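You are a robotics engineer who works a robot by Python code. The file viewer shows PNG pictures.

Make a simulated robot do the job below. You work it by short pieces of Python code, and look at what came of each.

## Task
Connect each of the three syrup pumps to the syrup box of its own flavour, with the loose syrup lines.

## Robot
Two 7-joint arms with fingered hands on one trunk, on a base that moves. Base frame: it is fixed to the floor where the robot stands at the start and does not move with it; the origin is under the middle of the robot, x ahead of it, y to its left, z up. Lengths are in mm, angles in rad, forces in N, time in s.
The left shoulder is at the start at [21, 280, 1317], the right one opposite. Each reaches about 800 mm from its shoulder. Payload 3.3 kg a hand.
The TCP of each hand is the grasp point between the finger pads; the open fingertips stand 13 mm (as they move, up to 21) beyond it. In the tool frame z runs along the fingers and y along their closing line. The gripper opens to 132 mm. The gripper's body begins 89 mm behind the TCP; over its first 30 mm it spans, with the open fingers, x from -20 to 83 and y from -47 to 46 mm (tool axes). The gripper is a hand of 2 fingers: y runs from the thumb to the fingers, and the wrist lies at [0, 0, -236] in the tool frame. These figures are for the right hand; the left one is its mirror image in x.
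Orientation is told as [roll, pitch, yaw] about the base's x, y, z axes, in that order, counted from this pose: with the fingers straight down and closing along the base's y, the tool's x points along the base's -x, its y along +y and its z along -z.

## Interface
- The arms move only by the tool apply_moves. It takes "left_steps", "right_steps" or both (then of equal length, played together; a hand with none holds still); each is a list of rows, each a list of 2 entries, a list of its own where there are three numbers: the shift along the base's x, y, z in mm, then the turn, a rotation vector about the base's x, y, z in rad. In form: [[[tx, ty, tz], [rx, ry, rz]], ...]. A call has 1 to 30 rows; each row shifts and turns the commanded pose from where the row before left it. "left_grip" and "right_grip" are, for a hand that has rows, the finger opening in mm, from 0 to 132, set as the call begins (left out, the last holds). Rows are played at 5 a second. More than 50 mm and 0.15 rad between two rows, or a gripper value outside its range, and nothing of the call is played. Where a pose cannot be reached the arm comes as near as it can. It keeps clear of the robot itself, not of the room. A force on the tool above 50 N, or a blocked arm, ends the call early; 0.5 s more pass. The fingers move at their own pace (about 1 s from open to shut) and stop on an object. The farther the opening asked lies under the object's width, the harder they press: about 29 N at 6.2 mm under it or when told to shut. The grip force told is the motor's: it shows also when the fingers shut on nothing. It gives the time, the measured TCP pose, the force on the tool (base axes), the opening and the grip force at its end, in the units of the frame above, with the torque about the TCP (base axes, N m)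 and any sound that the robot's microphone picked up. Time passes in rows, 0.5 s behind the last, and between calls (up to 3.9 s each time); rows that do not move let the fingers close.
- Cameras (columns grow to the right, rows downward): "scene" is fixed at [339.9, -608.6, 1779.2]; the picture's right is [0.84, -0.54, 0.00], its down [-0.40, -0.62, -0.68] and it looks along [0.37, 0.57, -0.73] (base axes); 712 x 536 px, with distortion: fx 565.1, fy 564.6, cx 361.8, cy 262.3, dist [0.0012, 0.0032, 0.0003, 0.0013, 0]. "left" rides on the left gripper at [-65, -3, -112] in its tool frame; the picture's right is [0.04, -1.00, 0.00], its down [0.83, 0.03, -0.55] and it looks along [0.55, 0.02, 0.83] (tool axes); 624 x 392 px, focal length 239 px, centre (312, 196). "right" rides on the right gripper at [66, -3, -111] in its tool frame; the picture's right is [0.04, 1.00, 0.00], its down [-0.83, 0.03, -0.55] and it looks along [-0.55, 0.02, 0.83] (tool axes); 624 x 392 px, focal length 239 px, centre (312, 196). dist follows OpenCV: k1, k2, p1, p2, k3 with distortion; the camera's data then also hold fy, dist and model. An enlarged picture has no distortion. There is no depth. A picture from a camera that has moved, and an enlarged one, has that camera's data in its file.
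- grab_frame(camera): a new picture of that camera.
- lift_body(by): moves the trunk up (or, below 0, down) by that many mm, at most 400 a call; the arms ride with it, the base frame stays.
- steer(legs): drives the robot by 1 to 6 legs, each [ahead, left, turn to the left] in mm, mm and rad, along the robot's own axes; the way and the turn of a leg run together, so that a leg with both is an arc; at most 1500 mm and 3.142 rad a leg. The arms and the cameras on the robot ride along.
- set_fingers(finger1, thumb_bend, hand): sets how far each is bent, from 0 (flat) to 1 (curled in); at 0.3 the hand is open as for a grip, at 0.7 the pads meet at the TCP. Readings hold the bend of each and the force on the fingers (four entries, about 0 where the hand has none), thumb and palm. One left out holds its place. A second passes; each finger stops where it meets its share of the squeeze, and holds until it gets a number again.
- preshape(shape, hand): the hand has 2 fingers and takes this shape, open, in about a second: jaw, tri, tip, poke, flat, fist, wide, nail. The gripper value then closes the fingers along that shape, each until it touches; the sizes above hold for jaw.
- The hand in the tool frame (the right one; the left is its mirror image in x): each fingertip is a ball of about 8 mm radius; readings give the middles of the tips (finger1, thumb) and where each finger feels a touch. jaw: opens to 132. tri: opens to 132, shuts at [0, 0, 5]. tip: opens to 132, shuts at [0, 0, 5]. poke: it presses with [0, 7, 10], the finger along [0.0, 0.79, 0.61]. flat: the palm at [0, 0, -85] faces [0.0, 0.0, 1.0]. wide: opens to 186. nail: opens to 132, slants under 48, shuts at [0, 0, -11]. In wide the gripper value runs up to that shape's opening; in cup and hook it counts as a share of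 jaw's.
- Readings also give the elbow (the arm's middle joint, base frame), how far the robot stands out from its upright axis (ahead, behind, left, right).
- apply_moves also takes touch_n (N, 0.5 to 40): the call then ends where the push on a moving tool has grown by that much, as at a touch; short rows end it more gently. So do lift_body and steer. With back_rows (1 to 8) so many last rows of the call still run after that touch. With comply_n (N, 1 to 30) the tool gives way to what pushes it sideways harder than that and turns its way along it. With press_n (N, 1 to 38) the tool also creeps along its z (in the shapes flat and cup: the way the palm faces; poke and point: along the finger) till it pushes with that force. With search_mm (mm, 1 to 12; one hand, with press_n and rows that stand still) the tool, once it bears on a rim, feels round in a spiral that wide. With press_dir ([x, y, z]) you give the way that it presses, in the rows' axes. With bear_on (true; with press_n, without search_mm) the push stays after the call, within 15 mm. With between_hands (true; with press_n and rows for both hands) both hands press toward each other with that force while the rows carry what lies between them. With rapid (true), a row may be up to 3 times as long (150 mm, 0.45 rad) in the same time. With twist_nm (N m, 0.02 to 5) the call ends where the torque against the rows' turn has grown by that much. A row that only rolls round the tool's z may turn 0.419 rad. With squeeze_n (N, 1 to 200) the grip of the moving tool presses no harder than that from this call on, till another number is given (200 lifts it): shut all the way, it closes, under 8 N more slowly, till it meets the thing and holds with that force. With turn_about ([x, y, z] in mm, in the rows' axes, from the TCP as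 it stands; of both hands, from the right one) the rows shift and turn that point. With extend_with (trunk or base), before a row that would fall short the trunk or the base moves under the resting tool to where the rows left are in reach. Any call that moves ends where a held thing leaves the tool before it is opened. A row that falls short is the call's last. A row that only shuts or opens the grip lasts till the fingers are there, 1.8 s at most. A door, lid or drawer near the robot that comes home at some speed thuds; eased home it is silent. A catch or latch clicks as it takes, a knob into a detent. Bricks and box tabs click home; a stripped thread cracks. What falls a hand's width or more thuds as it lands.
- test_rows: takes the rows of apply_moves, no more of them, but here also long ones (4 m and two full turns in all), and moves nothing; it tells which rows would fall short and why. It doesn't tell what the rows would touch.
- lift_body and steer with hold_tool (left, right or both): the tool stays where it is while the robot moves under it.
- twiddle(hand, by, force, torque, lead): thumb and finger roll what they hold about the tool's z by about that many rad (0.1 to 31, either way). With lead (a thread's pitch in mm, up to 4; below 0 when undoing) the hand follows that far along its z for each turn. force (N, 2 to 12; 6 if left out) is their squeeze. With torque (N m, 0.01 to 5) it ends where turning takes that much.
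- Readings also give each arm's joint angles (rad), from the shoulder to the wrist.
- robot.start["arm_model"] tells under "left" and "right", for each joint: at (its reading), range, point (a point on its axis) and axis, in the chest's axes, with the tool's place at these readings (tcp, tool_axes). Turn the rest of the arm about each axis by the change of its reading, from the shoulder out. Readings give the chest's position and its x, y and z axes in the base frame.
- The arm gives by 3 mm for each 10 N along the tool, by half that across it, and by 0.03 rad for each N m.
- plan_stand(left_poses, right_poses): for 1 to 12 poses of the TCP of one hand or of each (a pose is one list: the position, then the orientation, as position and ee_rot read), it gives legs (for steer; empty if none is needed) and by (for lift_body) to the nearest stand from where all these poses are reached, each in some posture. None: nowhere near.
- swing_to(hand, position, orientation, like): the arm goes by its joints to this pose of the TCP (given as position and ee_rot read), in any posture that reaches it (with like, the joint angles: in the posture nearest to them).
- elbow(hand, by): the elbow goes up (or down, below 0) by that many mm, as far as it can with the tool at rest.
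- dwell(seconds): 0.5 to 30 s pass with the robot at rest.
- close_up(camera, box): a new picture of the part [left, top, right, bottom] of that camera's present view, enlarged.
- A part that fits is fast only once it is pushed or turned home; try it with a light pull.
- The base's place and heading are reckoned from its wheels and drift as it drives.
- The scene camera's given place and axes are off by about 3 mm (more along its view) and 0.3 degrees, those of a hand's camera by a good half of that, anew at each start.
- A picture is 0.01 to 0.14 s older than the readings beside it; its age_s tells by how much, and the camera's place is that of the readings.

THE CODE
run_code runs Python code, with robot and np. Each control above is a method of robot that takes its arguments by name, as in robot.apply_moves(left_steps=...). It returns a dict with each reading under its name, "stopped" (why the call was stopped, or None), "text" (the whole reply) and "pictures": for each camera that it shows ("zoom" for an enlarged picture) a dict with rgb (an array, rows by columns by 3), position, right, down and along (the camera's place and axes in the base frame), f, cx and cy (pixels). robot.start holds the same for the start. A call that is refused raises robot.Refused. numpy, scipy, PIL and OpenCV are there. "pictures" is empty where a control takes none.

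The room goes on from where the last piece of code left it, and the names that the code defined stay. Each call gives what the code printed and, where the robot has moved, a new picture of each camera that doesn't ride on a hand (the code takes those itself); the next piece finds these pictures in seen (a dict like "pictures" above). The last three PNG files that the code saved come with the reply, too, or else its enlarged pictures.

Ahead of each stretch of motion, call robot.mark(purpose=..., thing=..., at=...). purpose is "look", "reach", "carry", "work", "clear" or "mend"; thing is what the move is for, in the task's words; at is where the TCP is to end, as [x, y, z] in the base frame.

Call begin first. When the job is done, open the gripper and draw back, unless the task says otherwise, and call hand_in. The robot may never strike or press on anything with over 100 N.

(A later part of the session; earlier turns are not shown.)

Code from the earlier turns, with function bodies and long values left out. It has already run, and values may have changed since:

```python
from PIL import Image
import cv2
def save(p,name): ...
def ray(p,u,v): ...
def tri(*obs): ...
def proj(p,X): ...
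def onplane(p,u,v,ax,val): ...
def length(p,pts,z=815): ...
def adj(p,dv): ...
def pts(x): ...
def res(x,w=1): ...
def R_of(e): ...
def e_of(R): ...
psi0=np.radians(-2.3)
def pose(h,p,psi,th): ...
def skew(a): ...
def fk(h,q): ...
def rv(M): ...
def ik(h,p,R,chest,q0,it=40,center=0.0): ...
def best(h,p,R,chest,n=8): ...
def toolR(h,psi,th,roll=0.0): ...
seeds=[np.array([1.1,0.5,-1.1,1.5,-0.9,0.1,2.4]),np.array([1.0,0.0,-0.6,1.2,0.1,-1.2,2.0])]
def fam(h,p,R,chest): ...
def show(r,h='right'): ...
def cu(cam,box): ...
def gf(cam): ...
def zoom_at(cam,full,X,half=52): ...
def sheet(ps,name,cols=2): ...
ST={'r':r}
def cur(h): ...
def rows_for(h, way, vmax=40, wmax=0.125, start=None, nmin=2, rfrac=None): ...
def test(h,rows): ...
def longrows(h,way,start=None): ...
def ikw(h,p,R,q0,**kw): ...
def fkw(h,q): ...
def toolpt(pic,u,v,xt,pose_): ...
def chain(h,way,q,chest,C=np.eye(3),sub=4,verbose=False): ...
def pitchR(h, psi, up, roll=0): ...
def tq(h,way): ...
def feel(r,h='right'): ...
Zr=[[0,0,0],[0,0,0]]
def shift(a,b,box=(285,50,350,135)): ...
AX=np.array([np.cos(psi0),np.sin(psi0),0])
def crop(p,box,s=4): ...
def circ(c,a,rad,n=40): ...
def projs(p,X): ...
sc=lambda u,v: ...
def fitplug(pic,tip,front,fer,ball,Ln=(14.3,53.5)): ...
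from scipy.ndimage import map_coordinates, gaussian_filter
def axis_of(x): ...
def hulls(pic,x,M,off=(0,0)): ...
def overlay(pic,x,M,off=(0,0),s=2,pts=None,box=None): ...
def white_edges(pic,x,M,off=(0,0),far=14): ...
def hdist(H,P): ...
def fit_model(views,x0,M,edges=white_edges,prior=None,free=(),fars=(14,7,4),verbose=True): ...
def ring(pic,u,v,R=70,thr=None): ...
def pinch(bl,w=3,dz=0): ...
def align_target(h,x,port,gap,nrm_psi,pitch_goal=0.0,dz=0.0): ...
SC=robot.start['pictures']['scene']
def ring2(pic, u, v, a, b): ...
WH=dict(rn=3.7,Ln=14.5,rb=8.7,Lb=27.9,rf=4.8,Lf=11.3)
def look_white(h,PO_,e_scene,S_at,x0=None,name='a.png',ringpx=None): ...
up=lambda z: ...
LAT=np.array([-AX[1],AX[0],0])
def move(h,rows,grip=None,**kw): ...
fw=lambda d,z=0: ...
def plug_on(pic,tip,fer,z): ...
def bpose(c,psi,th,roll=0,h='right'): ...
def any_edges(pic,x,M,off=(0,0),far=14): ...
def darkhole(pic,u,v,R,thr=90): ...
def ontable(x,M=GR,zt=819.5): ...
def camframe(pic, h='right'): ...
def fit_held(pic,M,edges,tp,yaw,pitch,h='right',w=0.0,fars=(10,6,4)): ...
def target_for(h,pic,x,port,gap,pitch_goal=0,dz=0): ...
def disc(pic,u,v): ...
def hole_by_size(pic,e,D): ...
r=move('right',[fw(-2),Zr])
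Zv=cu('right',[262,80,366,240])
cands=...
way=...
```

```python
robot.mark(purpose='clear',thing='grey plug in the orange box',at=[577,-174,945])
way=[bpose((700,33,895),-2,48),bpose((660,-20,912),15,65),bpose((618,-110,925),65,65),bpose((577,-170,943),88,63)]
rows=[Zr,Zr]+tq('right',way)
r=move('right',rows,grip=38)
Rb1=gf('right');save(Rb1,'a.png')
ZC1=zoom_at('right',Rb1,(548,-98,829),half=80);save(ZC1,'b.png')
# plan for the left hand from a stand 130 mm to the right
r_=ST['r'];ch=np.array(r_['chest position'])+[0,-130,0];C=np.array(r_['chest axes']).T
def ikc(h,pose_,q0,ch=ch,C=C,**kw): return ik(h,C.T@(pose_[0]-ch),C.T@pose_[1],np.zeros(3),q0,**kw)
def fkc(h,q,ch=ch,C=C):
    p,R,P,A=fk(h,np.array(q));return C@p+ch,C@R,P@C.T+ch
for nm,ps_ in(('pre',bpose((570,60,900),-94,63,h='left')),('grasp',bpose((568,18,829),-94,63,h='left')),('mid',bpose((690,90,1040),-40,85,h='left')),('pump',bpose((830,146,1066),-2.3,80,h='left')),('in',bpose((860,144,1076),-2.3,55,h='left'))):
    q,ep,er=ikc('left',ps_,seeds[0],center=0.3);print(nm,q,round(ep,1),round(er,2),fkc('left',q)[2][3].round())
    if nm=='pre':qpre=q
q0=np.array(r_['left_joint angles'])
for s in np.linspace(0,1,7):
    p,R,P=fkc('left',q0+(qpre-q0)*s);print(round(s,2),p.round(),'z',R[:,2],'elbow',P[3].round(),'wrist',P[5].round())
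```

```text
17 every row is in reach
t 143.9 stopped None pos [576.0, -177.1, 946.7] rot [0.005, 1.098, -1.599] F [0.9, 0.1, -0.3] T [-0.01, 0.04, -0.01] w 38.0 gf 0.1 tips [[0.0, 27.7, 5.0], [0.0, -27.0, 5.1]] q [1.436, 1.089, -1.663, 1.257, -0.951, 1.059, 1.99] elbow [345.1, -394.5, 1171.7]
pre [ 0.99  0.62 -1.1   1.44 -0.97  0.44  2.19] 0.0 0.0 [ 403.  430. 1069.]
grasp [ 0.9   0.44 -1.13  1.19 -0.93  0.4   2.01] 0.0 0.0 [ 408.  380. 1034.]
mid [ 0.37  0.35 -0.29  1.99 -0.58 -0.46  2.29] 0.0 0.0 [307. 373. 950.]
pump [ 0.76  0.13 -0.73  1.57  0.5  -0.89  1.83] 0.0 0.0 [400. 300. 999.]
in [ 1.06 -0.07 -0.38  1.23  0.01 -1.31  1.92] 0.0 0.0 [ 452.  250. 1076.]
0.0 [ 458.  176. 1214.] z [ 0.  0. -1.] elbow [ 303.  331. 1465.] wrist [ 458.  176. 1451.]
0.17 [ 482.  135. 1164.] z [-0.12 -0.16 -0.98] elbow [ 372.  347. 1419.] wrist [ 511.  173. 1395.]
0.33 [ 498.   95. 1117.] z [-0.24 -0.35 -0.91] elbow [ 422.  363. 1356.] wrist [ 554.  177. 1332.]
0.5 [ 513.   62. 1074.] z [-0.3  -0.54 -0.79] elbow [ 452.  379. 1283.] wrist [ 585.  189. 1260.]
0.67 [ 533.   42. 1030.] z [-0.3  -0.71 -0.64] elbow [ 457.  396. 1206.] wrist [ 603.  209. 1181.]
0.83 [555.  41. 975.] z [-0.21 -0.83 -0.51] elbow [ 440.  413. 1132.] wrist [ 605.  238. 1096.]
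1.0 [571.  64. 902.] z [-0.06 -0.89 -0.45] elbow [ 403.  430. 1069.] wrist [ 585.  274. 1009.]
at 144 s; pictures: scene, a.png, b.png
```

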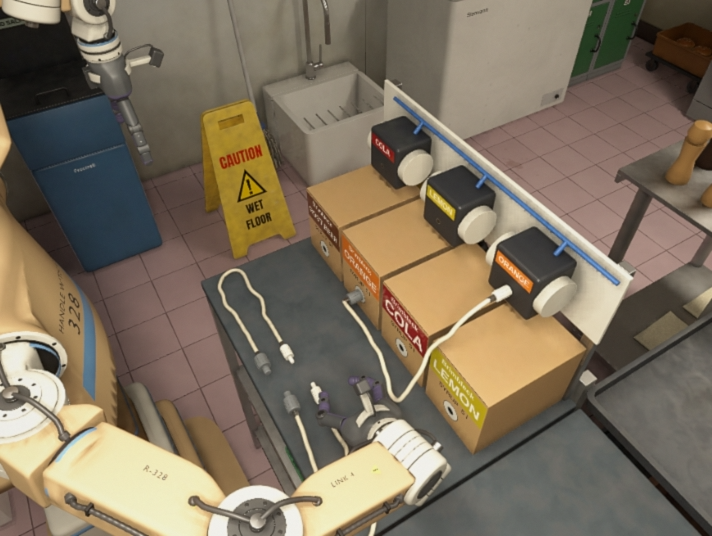

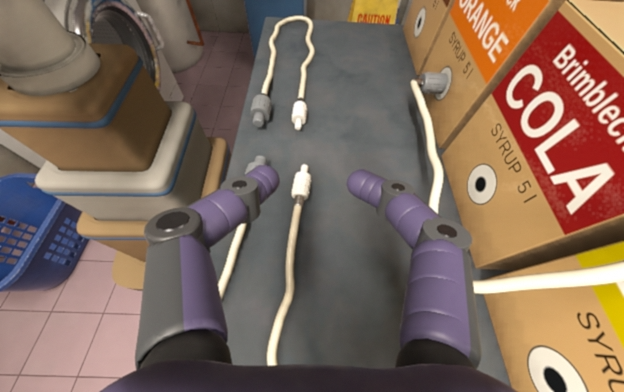

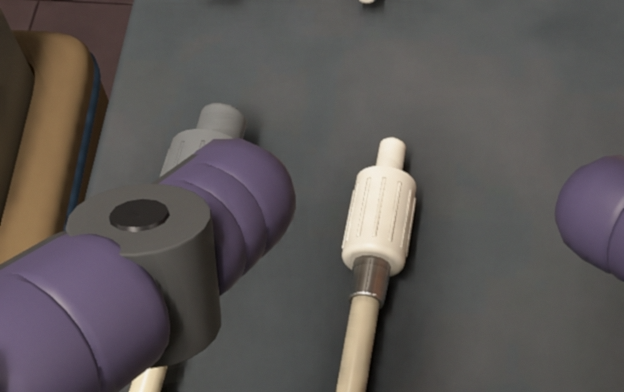

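```python
print(plug_on(Rb1,(297,126),(303,97),828.5))
robot.mark(purpose='reach',thing='white plug of the left syrup line',at=[566,20,832])
r=robot.steer(legs=[[0,-130,0]]);ST['r']=r;print(r['robot x, y, heading'],r['stopped'],r['chest position'])
pp,Rp_=bpose((567,58,905),-94,63,h='left')
r=robot.swing_to(hand='left',position=list(map(float,pp)),orientation=list(map(float,e_of(Rp_))),like=list(map(float,qpre)));ST['r']=r;show(r,'left')
La=gf('left');save(La,'a.png')
ZA1=zoom_at('left',La,(545,18,829),half=80);save(ZA1,'b.png')
```

```text
(array([561.29, -14.37, 828.5 ]), array([-0.13, -0.99,  0.  ]), np.float64(57.086041861898394), np.float64(-97.59114685880981))
[162.5, -0.9, 0.001] None [171.7, -3.0, 1199.0]
t 150.7 stopped None pos [567.0, 60.9, 906.0] rot [-0.001, -1.096, -1.643] F [0.5, 1.0, 0.0] T [0.01, 0.03, 0.02] w 131.8 gf 0.0 tips [[-0.1, 75.2, 5.4], [0.4, -74.9, 4.7]] q [0.977, 0.646, -1.056, 1.51, -0.986, 0.405, 2.224] elbow [398.0, 434.6, 1065.1]
at 151 s; pictures: scene, a.png, b.png
```

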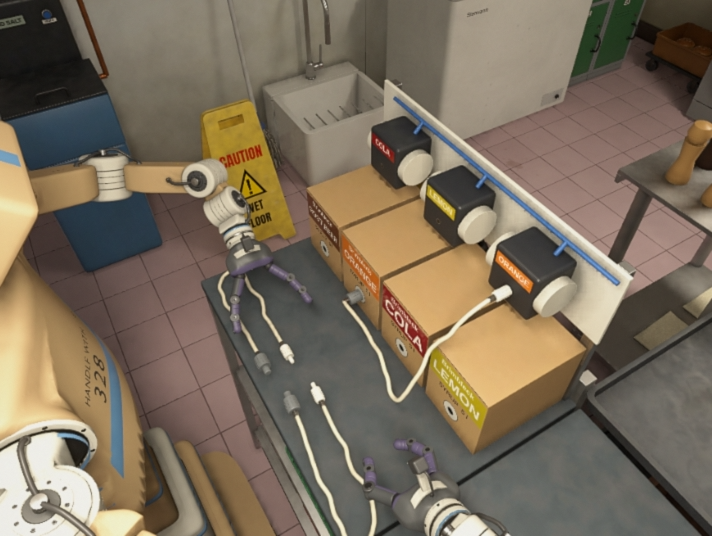

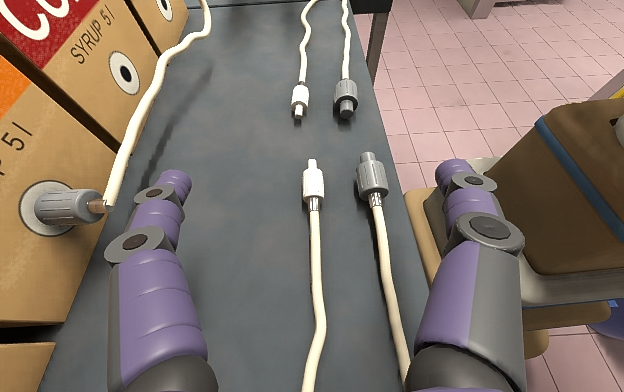

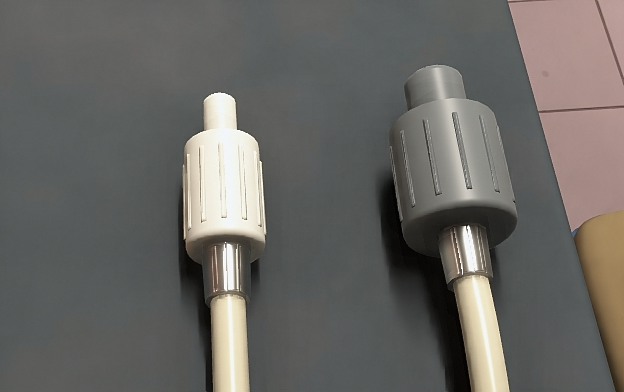

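```python
def lying(zc): return lambda x:np.r_[3*(x[2]-zc),200*x[4]]
x0=np.r_[onplane(ZA1,219,101,2,828.4),np.radians(-96),0]
xa,_,E=fit_model([(ZA1,(0,0))],x0,WH,prior=lying(828.4),fars=(8,5,3))
xa2,_,E=fit_model([(ZA1,(0,0))],xa,WH,prior=lambda x:np.r_[200*x[4]],fars=(4,3))
Image.fromarray(overlay(ZA1,xa,WH,s=3,pts=E[0][0],box=(150,70,300,330))).save('a.png')
a=axis_of(xa);gp=xa[:3]-a*31;hd=np.degrees(xa[3]);print(gp,hd)
g=bpose(gp,hd,63,h='left')
rows=tq('left',[(g[0]+[0,6,24],g[1])]) 
rows=rows_for('left',[(g[0]+[0,4,22],g[1])],vmax=12)
r=move('left',rows,grip=30)
ZA2=cu('left',[242,115,382,240]);save(ZA2,'b.png')
```

```text
tip [564.49  -3.78 840.82] yaw,pitch [-93.    -2.18] med res 0.6 127 {}
tip [564.5   -3.97 840.56] yaw,pitch [-92.94  -2.27] med res 0.52 125 {}
[566.11  27.16 841.99] -92.99583883799923
3 every row is in reach
t 152.2 stopped None pos [568.1, 37.7, 867.2] rot [-0.002, -1.1, -1.62] F [-0.2, 0.0, 0.6] T [0.03, -0.01, 0.02] w 54.4 gf 0.1 tips [[-0.5, 30.3, 6.2], [0.7, -40.7, 5.2]] q [0.918, 0.562, -1.096, 1.419, -0.92, 0.36, 2.159] elbow [400.7, 409.7, 1044.6]
at 152 s; pictures: scene, a.png, b.png
```

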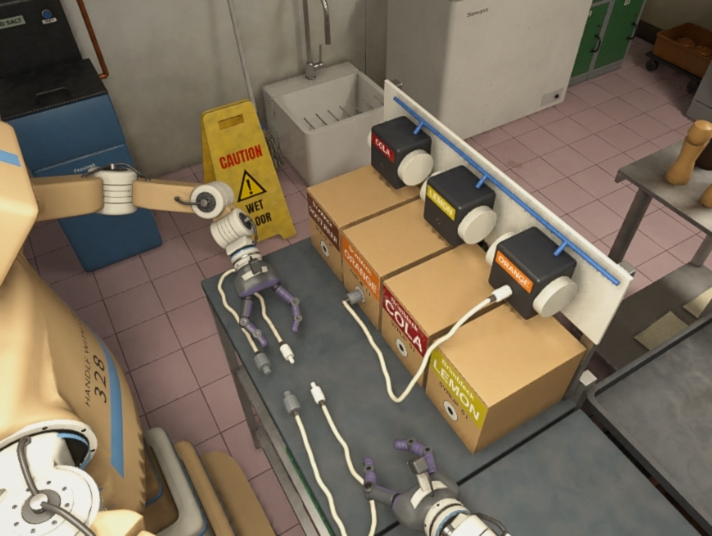

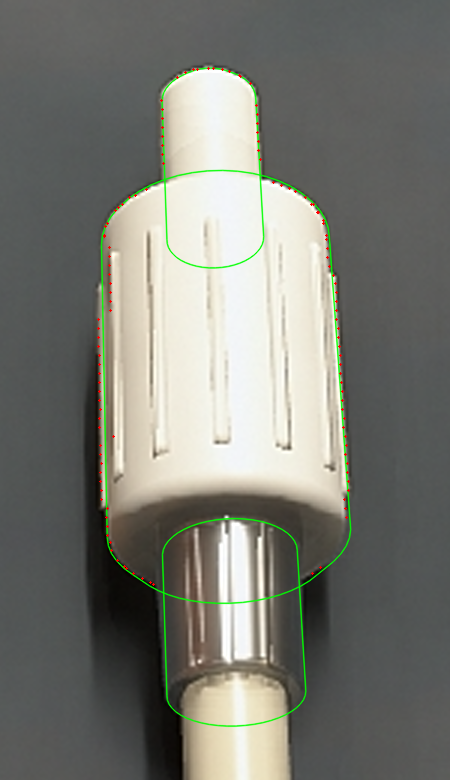

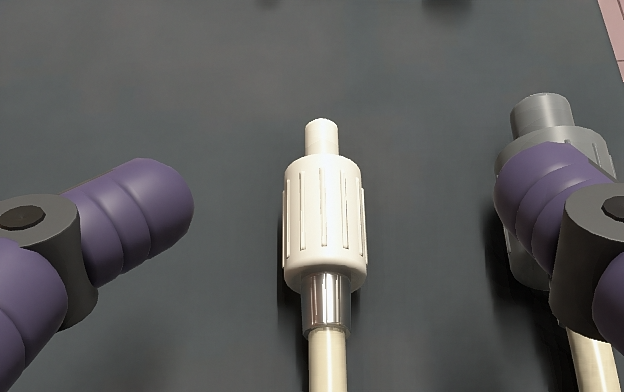

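```python
ZA2=cu('left',[242,115,382,240])
def scaled(M,k): return {n:v*k for n,v in M.items()}
for pic,tp in((ZA1,(219,101)),(ZA2,(321,127))):
    x0=np.r_[onplane(pic,*tp,2,838),np.radians(-93),0]
    x,_,E=fit_model([(pic,(0,0))],x0,WH,prior=lambda x:np.r_[600*x[4]],fars=(8,5,3),verbose=False)
    for k in(1,1.03,1.06):print(k,pic['position']+(x[:3]-pic['position'])*k,np.degrees(x[3:]))
print(tri((ZA1,219,101),(ZA2,321,127)))
# the fingertips as the camera sees them
p,R=camframe(ZA2,'left');print(p,cur('left')[0]);save(ZA2,'a.png')
print([proj(ZA2,p+R@np.array([0,y,4.8])) for y in(23,-23)],8*ZA2['f']/133)
```

```text
1 [564.47  -4.83 839.93] [-92.8   -0.04]
1.03 [564.29  -8.94 834.63] [-92.8   -0.04]
1.06 [564.11 -13.04 829.33] [-92.8   -0.04]
1 [563.76  -5.64 838.88] [-93.03  -2.38]
1.03 [563.6   -9.02 834.73] [-93.03  -2.38]
1.06 [563.44 -12.39 830.57] [-93.03  -2.38]
(array([564.6 ,   5.19, 852.05]), [0.3, 0.3])
[568.6   36.6  868.53] [568.1  37.7 867.2]
[array([179.43, 201.36]), array([437.39, 192.51])] 45.01052631578947
at 153 s; pictures: a.png
```

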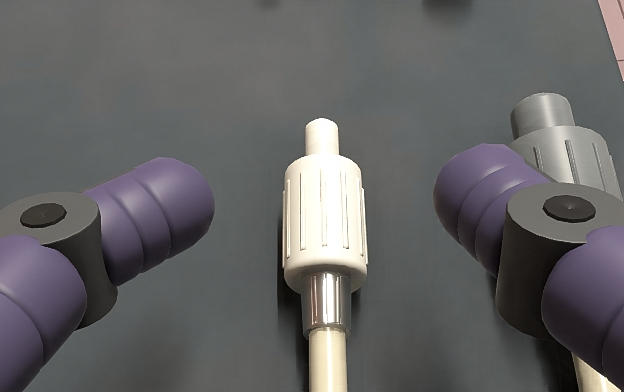

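```python
gp=np.array([565.3,22.0,834.0]);g=bpose(gp,-93,63,h='left')
r=move('left',rows_for('left',[(g[0]+[0,0,5],g[1])],vmax=12));feel(r,'left')
ZA3=cu('left',[242,115,382,240]);save(ZA3,'a.png')
r=move('left',[up(-3)]*4,touch_n=2.5);feel(r,'left')
ZA4=cu('left',[262,105,366,240]);save(ZA4,'b.png')
```

```text
t 153.8 stopped None pos [565.2, 23.6, 840.9] rot [-0.002, -1.098, -1.62] F [0.4, -1.0, -0.8] T [0.0, -0.03, 0.01] w 28.5 gf 0.1 tips [[-0.5, 23.0, 5.2], [0.5, -23.6, 4.5]] q [0.89, 0.504, -1.129, 1.333, -0.885, 0.358, 2.096] elbow [401.5, 399.6, 1033.3]
[0.0, 0.1, 0.1, 0.0, 0.1, 0.1] []
t 155.4 stopped stopped in row 4 (left hand): the force on the tool changed by as much as was asked; the commanded pose now lies on the row's line, as far along as the tool got pos [564.9, 25.6, 831.1] rot [-0.001, -1.1, -1.62] F [-1.1, 0.3, 1.7] T [-0.02, 0.05, 0.0] w 29.6 gf 0.0 tips [[-0.5, 23.0, 5.2], [-0.9, -24.1, 5.4]] q [0.881, 0.494, -1.141, 1.299, -0.876, 0.372, 2.068] elbow [398.6, 396.0, 1033.2]
>> ["stopped in row 4 (left hand): the force on the tool changed by as much as was asked; the commanded pose now lies on the row's line, as far along as the tool got"]
[0.0, 0.1, 0.0, 0.0, 1.2, 0.0] ['left_touch: [-, [4.7, -26.4, 14.3]]']
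at 155 s; pictures: scene, a.png, b.png
```

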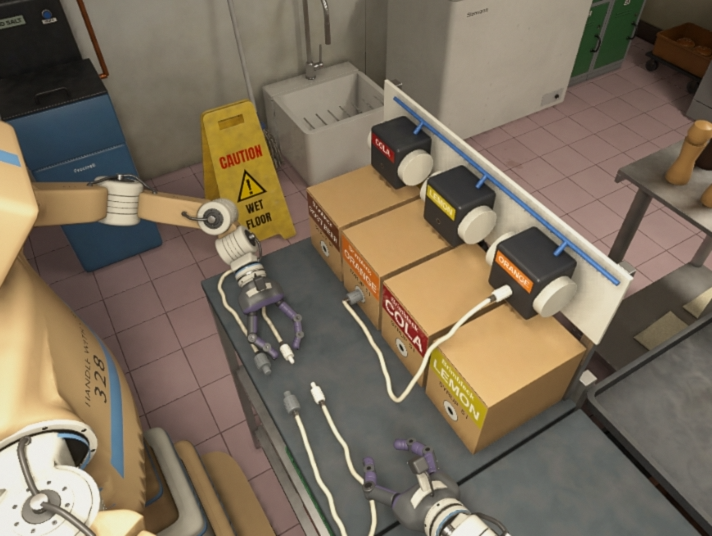

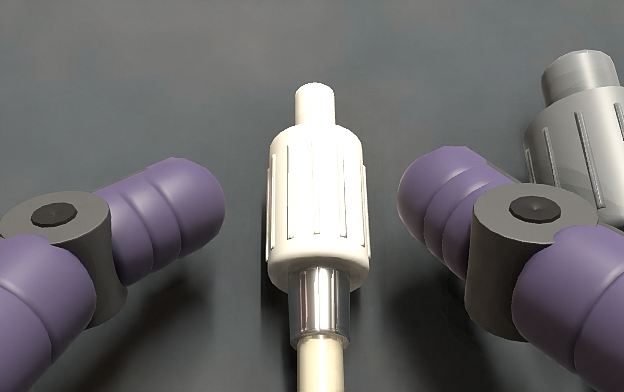

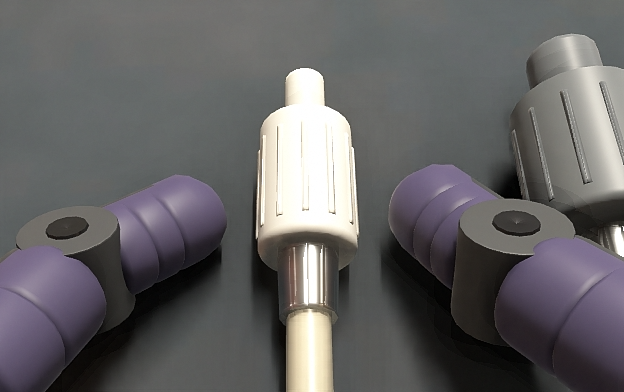

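```python
r=move('left',[[[-0.1,-2,0.3],[0,0,0]],[[-0.1,-2.2,0],[0,0,0]]])
r=move('left',[Zr]*2,grip=0,squeeze_n=29);feel(r,'left')
ZA5=cu('left',[262,105,366,240])
x,E,bl=fit_held(ZA5,scaled(WH,1.04),white_edges,(305,92),np.radians(-93),0,h='left')
Image.fromarray(overlay(ZA5,x,scaled(WH,1.04),s=2,pts=E[0][0])).save('a.png')
def lp(c,psi,th,roll=0):return bpose(c,psi,th,roll,h='left')
cands={'a':[lp((575,30,890),-90,72),lp((630,70,990),-60,88),lp((720,120,1055),-25,92),lp((822,143,1068),-2.3,82)],
'b':[lp((578,35,900),-88,70),lp((640,85,1000),-50,82),lp((735,130,1060),-15,88),lp((822,143,1068),-2.3,80)]}
for k,way in cands.items():
    print(k,end=' ');tq('left',way+[lp((860,143,1077),-2.3,60)])
```

```text
t 156.0 stopped None pos [563.7, 20.4, 830.1] rot [-0.004, -1.097, -1.62] F [-0.2, -0.3, 0.3] T [0.02, -0.04, 0.0] w 29.7 gf 0.0 tips [[-0.5, 23.0, 5.2], [-0.9, -24.1, 5.4]] q [0.88, 0.485, -1.141, 1.3, -0.874, 0.363, 2.072] elbow [398.9, 394.9, 1033.2]
t 157.5 stopped None pos [563.8, 20.5, 830.0] rot [-0.004, -1.098, -1.622] F [-0.2, 0.5, -1.0] T [0.02, 0.01, -0.02] w 14.5 gf 13.2 tips [[0.3, 14.1, 5.0], [-0.1, -14.4, 3.7]] q [0.88, 0.485, -1.141, 1.3, -0.874, 0.361, 2.072] elbow [398.9, 394.9, 1033.2]
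[12.3, 0.1, 0.1, 0.0, 12.3, 0.0] ['left_touch: [[-1.2, 9.3, 4.0], [-0.1, -9.2, 4.7]]']
tip [563.22 -11.06 832.67] yaw,pitch [-93.31  -0.65] med res 0.33 122 {}
pinch along -27.0 ball off axis [ 0.54  0.01 -3.5 ]
a 19 every row is in reach
b 19 every row is in reach
at 158 s; pictures: scene, a.png
```

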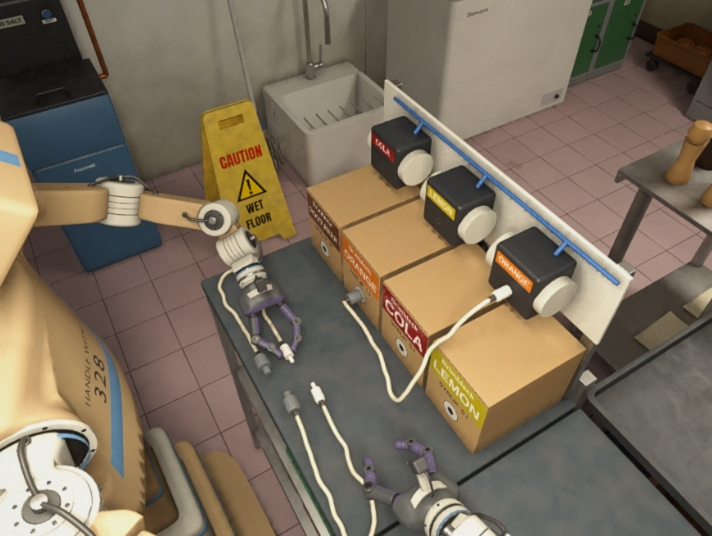

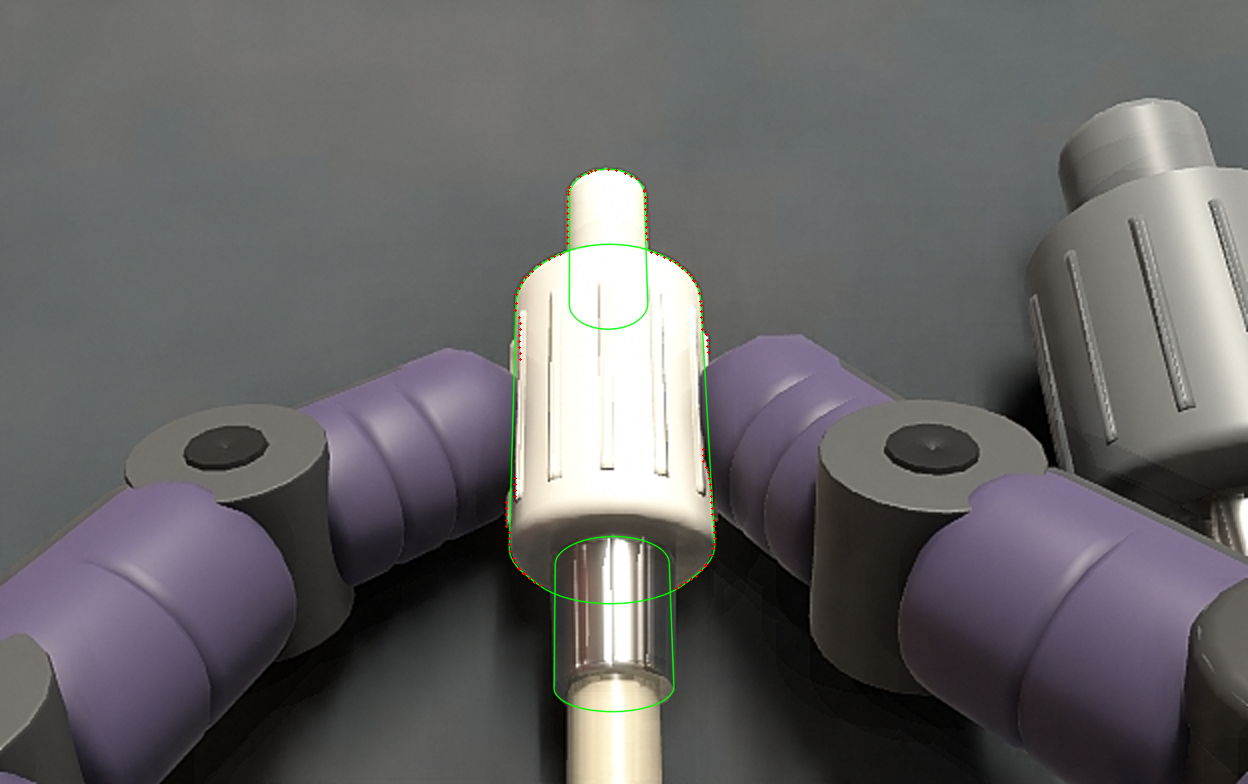

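```python
robot.mark(purpose='carry',thing='white plug of the left line to the cola pump',at=[818,143,1068])
rows=rows_for('left',cands['a'],vmax=32,wmax=0.11);test('left',rows)
r=move('left',rows);feel(r,'left')
Lb=gf('left');ZA6=cu('left',[262,95,366,240]);PC=np.array([873.7,141,1076]);ZA7=zoom_at('left',Lb,PC);SA=zoom_at('scene',SC,(850,143,1072),half=60)
sheet([ZA6,ZA7,Lb],'a.png');save(SA,'b.png')
```

```text
18 every row is in reach
left fingertips at the last pose, as now bent (base frame): [[824.0, 158.0, 1070.0], [822.0, 129.0, 1070.0]]
t 161.7 stopped None pos [818.0, 144.2, 1070.1] rot [-0.007, -1.434, -0.03] F [0.3, 0.4, 0.1] T [0.02, -0.02, -0.01] w 15.3 gf 12.8 tips [[0.1, 14.2, 3.9], [-0.4, -14.0, 2.4]] q [0.696, 0.082, -0.672, 1.625, 0.567, -0.843, 1.682] elbow [388.1, 284.7, 983.5]
[19.4, 0.0, 0.1, 0.1, 19.4, 0.0] ['left_touch: [[-1.6, 9.1, 4.0], [-1.7, -7.9, 3.0]]']
at 162 s; pictures: scene, a.png, b.png
```

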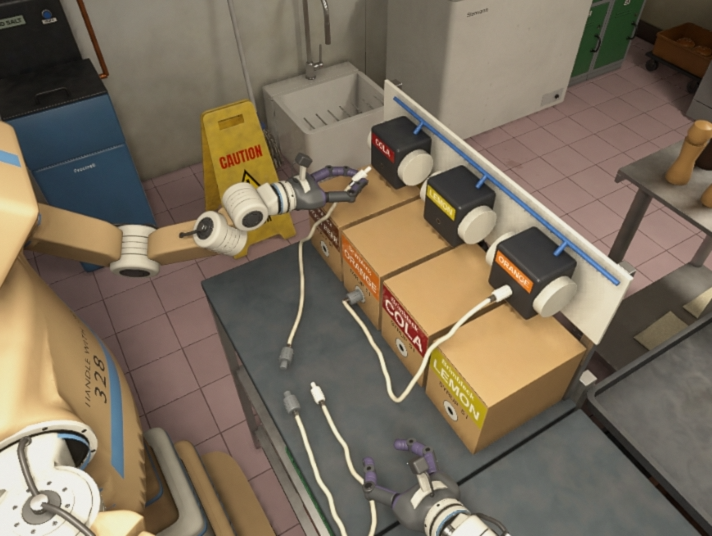

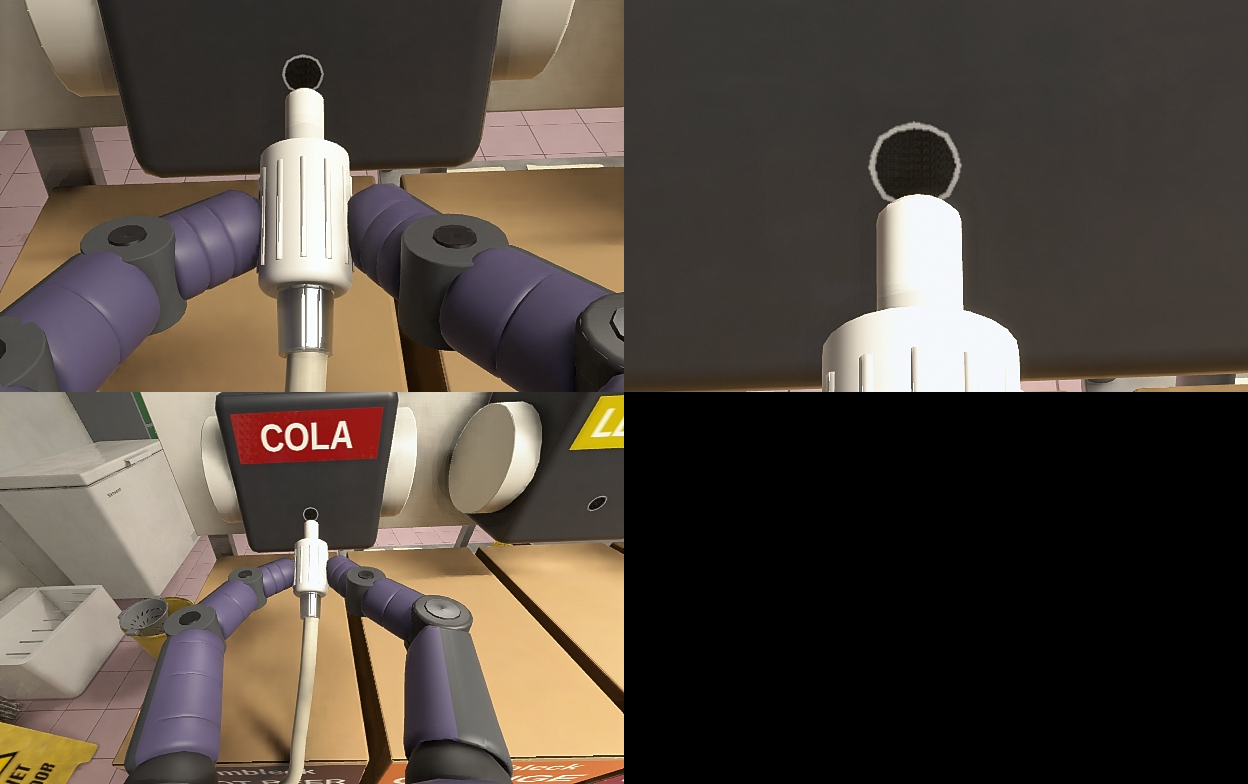

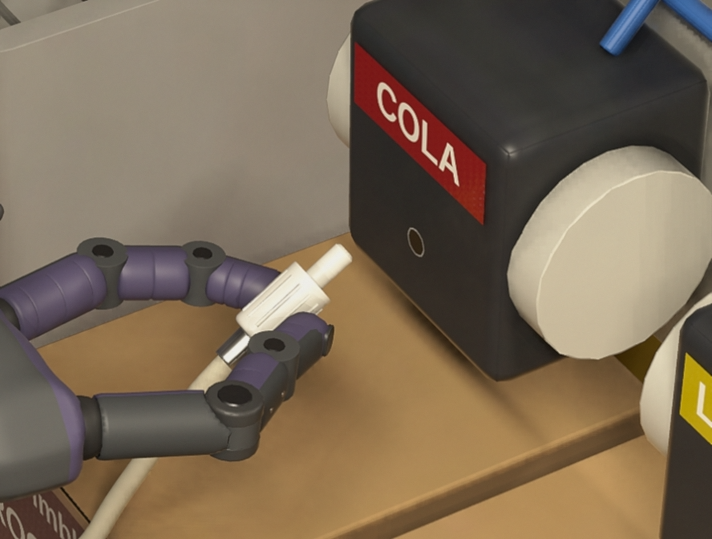

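```python
def ring3(pic,u,v,a,b,ang=0,skip=None):
    g=gaussian_filter(pic['rgb'].min(2).astype(float),0.6);P=[]
    for t in np.linspace(0,2*np.pi,90,endpoint=False):
        if skip and skip[0]<np.degrees(t)<skip[1]:continue
        s=np.linspace(.75,1.25,51);dx=a*np.cos(t);dy=b*np.sin(t);ca,sa=np.cos(ang),np.sin(ang)
        X=u+s*(dx*ca-dy*sa);Y=v+s*(dx*sa+dy*ca);val=map_coordinates(g,[Y,X],order=1);i=val.argmax()
        if 3<i<47:P.append((X[i],Y[i]))
    return cv2.fitEllipse(np.array(P,np.float32))
WL=scaled(WH,1.05)
ec=ring3(ZA7,291,165,44,41,skip=(40,130));esc=ring(SA,415,242,20);print(ec,esc)
def port_by_ring(pic,e,D):
    # horizontal width of the ring gives its depth
    (u,v),(A,B),an=e;t=np.radians(an);w=np.hypot(A*np.cos(t),B*np.sin(t));o,dv=ray(pic,u,v);return o+dv*(D*pic['f']/w)/(dv@pic['along'])
PCh=port_by_ring(ZA7,ec,9.55*1.05);print(PCh,tri((ZA7,*ec[0]),(SA,*esc[0])))
offC=np.array(esc[0])-proj(SA,PCh)
x1_,E,bl=fit_held(ZA6,WL,white_edges,(304,95),-0.03,0.5,h='left')
x2_,_,E=fit_model([(ZA6,(0,0)),(SA,offC)],x1_,WL,fars=(8,5,3))
for x in(x1_,x2_):print('tip->port',PCh-x[:3])
a=axis_of(x2_);v=bl-x2_[:3];print(v@a,v-(v@a)*a)
sheet([overlay(ZA6,x2_,WL,s=3,pts=E[0][0],box=(200,20,420,360)),overlay(SA,x2_,WL,offC,s=4,pts=E[1][0],box=(220,210,440,380))],'a.png')
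```

```text
((290.4856872558594, 165.59307861328125), (81.76083374023438, 85.8883285522461), 91.0903549194336) ((415.4676818847656, 241.75233459472656), (12.539151191711426, 28.933332443237305), 160.06121826171875)
[ 876.4   143.1  1078.86] (array([ 873.94,  141.95, 1077.64]), [2.4, 2.4])
tip [ 850.01  143.04 1085.77] yaw,pitch [-3.99 31.08] med res 0.67 116 {}
pinch along -31.0 ball off axis [-0.26  0.55  0.49]
tip [ 847.84  143.15 1087.33] yaw,pitch [-4.04 32.93] med res 0.77 172 {}
tip->port [26.39  0.06 -6.91]
tip->port [28.55 -0.05 -8.47]
-30.03522169413073 [ 0.53  0.51 -0.77]
at 162 s; pictures: a.png
```

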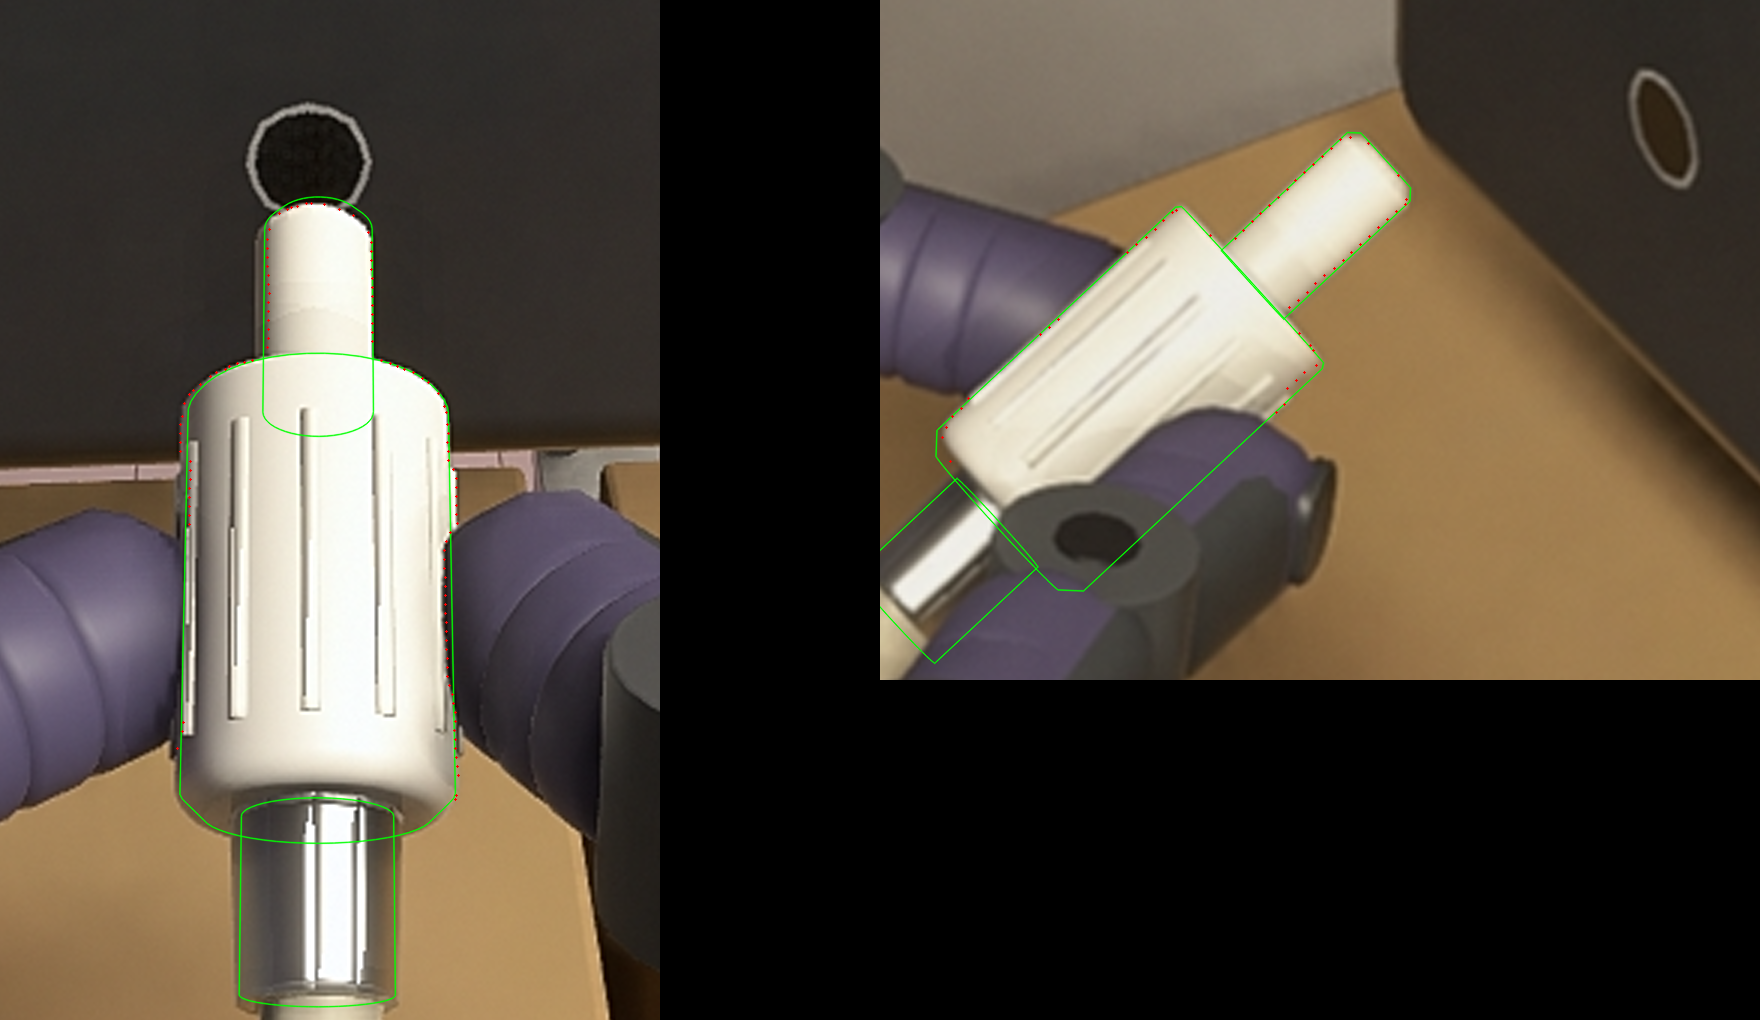

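```python
PCr=x2_[:3]+np.array([28.3,0.2,-8.3])
pt,Rt=target_for('left',ZA6,x2_,PCr,4.5,np.radians(18),dz=-2.0);print(pt,e_of(Rt))
p,R=camframe(ZA6,'left')
robot.mark(purpose='work',thing='white plug into the cola pump',at=[856,142,1080])
r=move('left',rows_for('left',[(pt,Rt)],vmax=10,wmax=0.07,start=(p,R)));feel(r,'left')
def look_pump(h,S_at,tp,M,D,ering,escene,pitch,rskip=(30,150),name='a.png'):
    Zh_=cu(h,[262,95,366,240]);Zq=cu(h,[260,100,364,165]);Sh=zoom_at('scene',SC,S_at,half=60)
    return Zh_,Zq,Sh
ZA8=cu('left',[262,95,366,240]);ZA9=cu('left',[260,100,364,165]);SA2=zoom_at('scene',SC,(850,143,1072),half=60)
sheet([ZA8,ZA9,crop(SA2,(290,190,446,300),4)],'a.png')
```

```text
[ 839.35  145.23 1068.59] [ 0.03 -1.17 -0.04]
t 163.6 stopped None pos [839.5, 143.2, 1068.9] rot [0.021, -1.172, -0.025] F [0.0, 0.0, -0.1] T [0.02, 0.01, 0.01] w 14.0 gf 12.7 tips [[0.5, 13.7, 5.3], [0.2, -13.8, 4.0]] q [0.866, -0.023, -0.564, 1.471, 0.49, -1.15, 1.642] elbow [419.5, 256.0, 1023.0]
[11.4, 0.1, 0.0, 0.0, 11.3, 0.0] ['left_touch: [[-1.1, 8.9, 4.5], [-1.3, -8.8, 4.2]]']
at 164 s; pictures: scene, a.png
```

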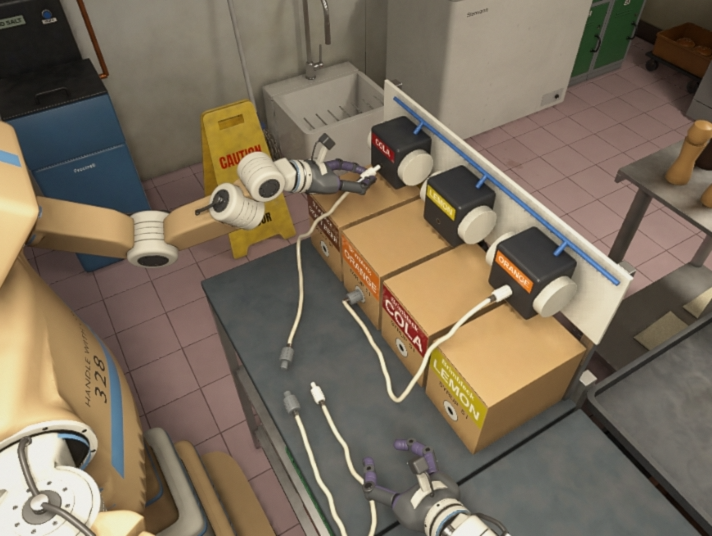

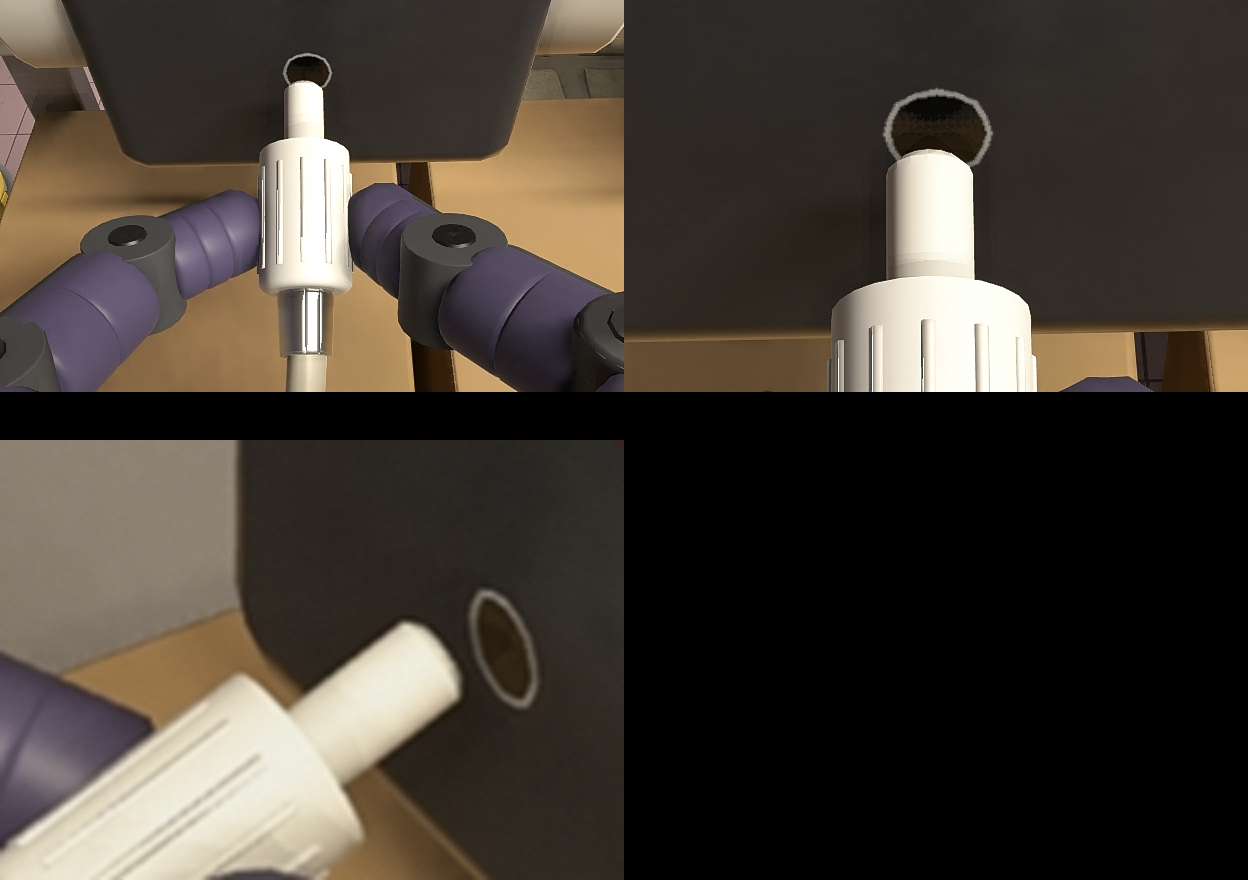

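```python
def rel_white(h,Zh_,Zq,Sh,M,ering,escene,pitch,tp,D):
    x1,E1,bl=fit_held(Zh_,M,white_edges,tp,psi0,pitch,h=h,fars=(8,5,3))
    P=port_by_ring(Zq,ering,D);off=np.array(escene[0])-proj(Sh,P)
    x2,_,E=fit_model([(Zh_,(0,0)),(Sh,off)],x1,M,fars=(8,5,3),verbose=False)
    x3,_,E3=fit_model([(Sh,off)],x2,M,fars=(4,3),verbose=False,prior=lambda x:np.r_[(x[:3]-x2[:3])@Sh['along']*5,(x[3]-x1[3])*300])
    x4,_,E4=fit_model([(Zq,(0,0))],x1,M,fars=(8,5,3),verbose=False,prior=lambda x:np.r_[(x[:3]-x1[:3])@Zq['along']*5,(x[3:]-x1[3:])*300])
    T,rs=tri((Zq,*proj(Zq,x4[:3])),(Sh,*proj(Sh,x3[:3])))
    print('by size',P-x1[:3],'joint',P-x2[:3],'tri',P-T,rs,'pitch',np.degrees([x1[4],x2[4],x3[4]]))
    sheet([overlay(Zq,x4,M,s=2,pts=E4[0][0],box=(160,40,460,392)),overlay(Sh,x3,M,off,s=4,pts=E3[0][0],box=(int(escene[0][0])-160,int(escene[0][1])-50,int(escene[0][0])+30,int(escene[0][1])+126))],'a.png')
    return x2,P-T
ec2=ring3(ZA9,314,132,51,42,skip=(35,145));print(ec2)
xr,rel=rel_white('left',ZA8,ZA9,SA2,WL,ec2,esc,0.42,(304,87),10.03)
```

```text
((313.4246520996094, 131.83761596679688), (80.32008361816406, 101.52996063232422), 91.35273742675781)
tip [ 874.69  143.39 1077.56] yaw,pitch [-2.37 22.86] med res 0.53 130 {}
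pinch along -32.2 ball off axis [-1.27  0.39  3.04]
by size [ 2.07 -0.68  2.21] joint [ 2.57 -0.67  1.84] tri [ 3.35 -0.36  1.48] [0.3, 0.3] pitch [22.86 22.71 22.81]
at 164 s; pictures: a.png
```

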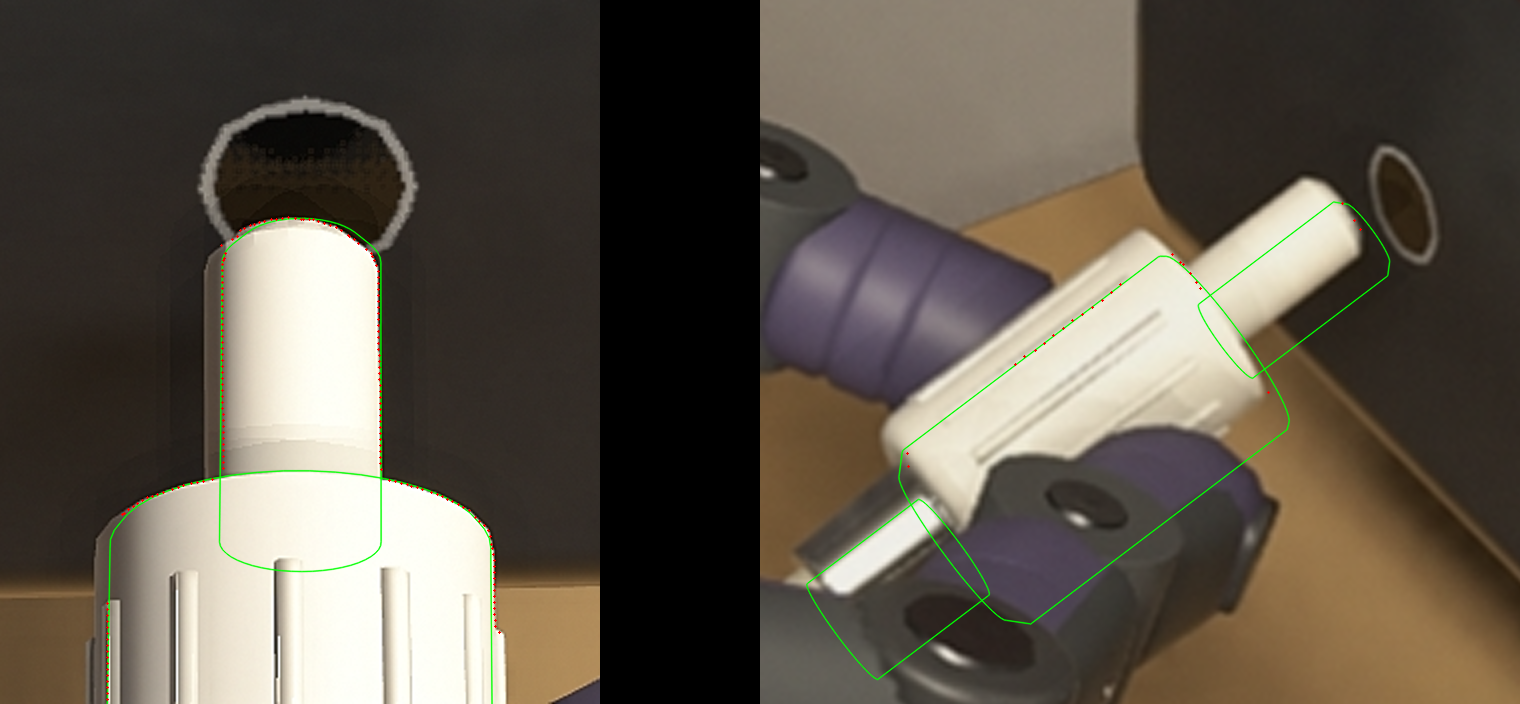

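```python
def rel_pts(Zq,Sh,ering,escene,tq_,ts_,D):
    P=port_by_ring(Zq,ering,D);off=np.array(escene[0])-proj(Sh,P)
    T,rs=tri((Zq,*tq_),(Sh,*(np.array(ts_)-off)));print('tip->port',P-T,rs,'along',(P-T)@AX,'side',(P-T)@LAT);return P-T
rel=rel_pts(ZA9,SA2,ec2,esc,(306,161),(399.1,243.4),10.03)
rel_pts(ZA9,SA2,ec2,esc,(306,158),(399.6,243.0),10.03)
# the same for the first plug, where the outcome is known
```

```text
tip->port [ 6.27 -0.76 -1.59] [0.1, 0.1] along 6.292971391253652 side -0.5070145714417494
tip->port [ 6.06 -0.74 -1.73] [0.1, 0.1] along 6.08924843974937 side -0.4924930357019662
at 164 s; pictures: none, as the robot has not moved
```

```python
st=lambda d,s,z:[list(map(float,AX*d+LAT*s+[0,0,z])),[0,0,0]]
r=move('left',[st(2,-0.5,-1.6),st(2.6,0,-0.2),st(2.4,0,0.2),st(2.2,0,0.4),st(1.6,0,0.4)],touch_n=4);feel(r,'left')
ZA9=cu('left',[260,100,364,165]);SA2=zoom_at('scene',SC,(850,143,1072),half=60)
sheet([ZA9,crop(SA2,(345,205,449,275),6)],'a.png')
```

```text
t 165.8 stopped stopped in row 5 (left hand): the force on the tool changed by as much as was asked; the commanded pose now lies on the row's line, as far along as the tool got pos [848.5, 142.5, 1067.2] rot [0.023, -1.172, -0.026] F [-0.3, 1.1, -0.4] T [0.01, -0.01, -0.03] w 14.9 gf 19.5 tips [[0.5, 13.7, 5.3], [0.2, -13.8, 4.0]] q [0.88, -0.044, -0.538, 1.415, 0.463, -1.114, 1.646] elbow [424.8, 251.4, 1027.3]
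>> ["stopped in row 5 (left hand): the force on the tool changed by as much as was asked; the commanded pose now lies on the row's line, as far along as the tool got"]
[17.2, 0.0, 0.0, 0.0, 16.9, 0.0] ['left_touch: [[-0.5, 9.0, 4.1], [-0.7, -8.8, 2.9]]']
at 166 s; pictures: scene, a.png
```

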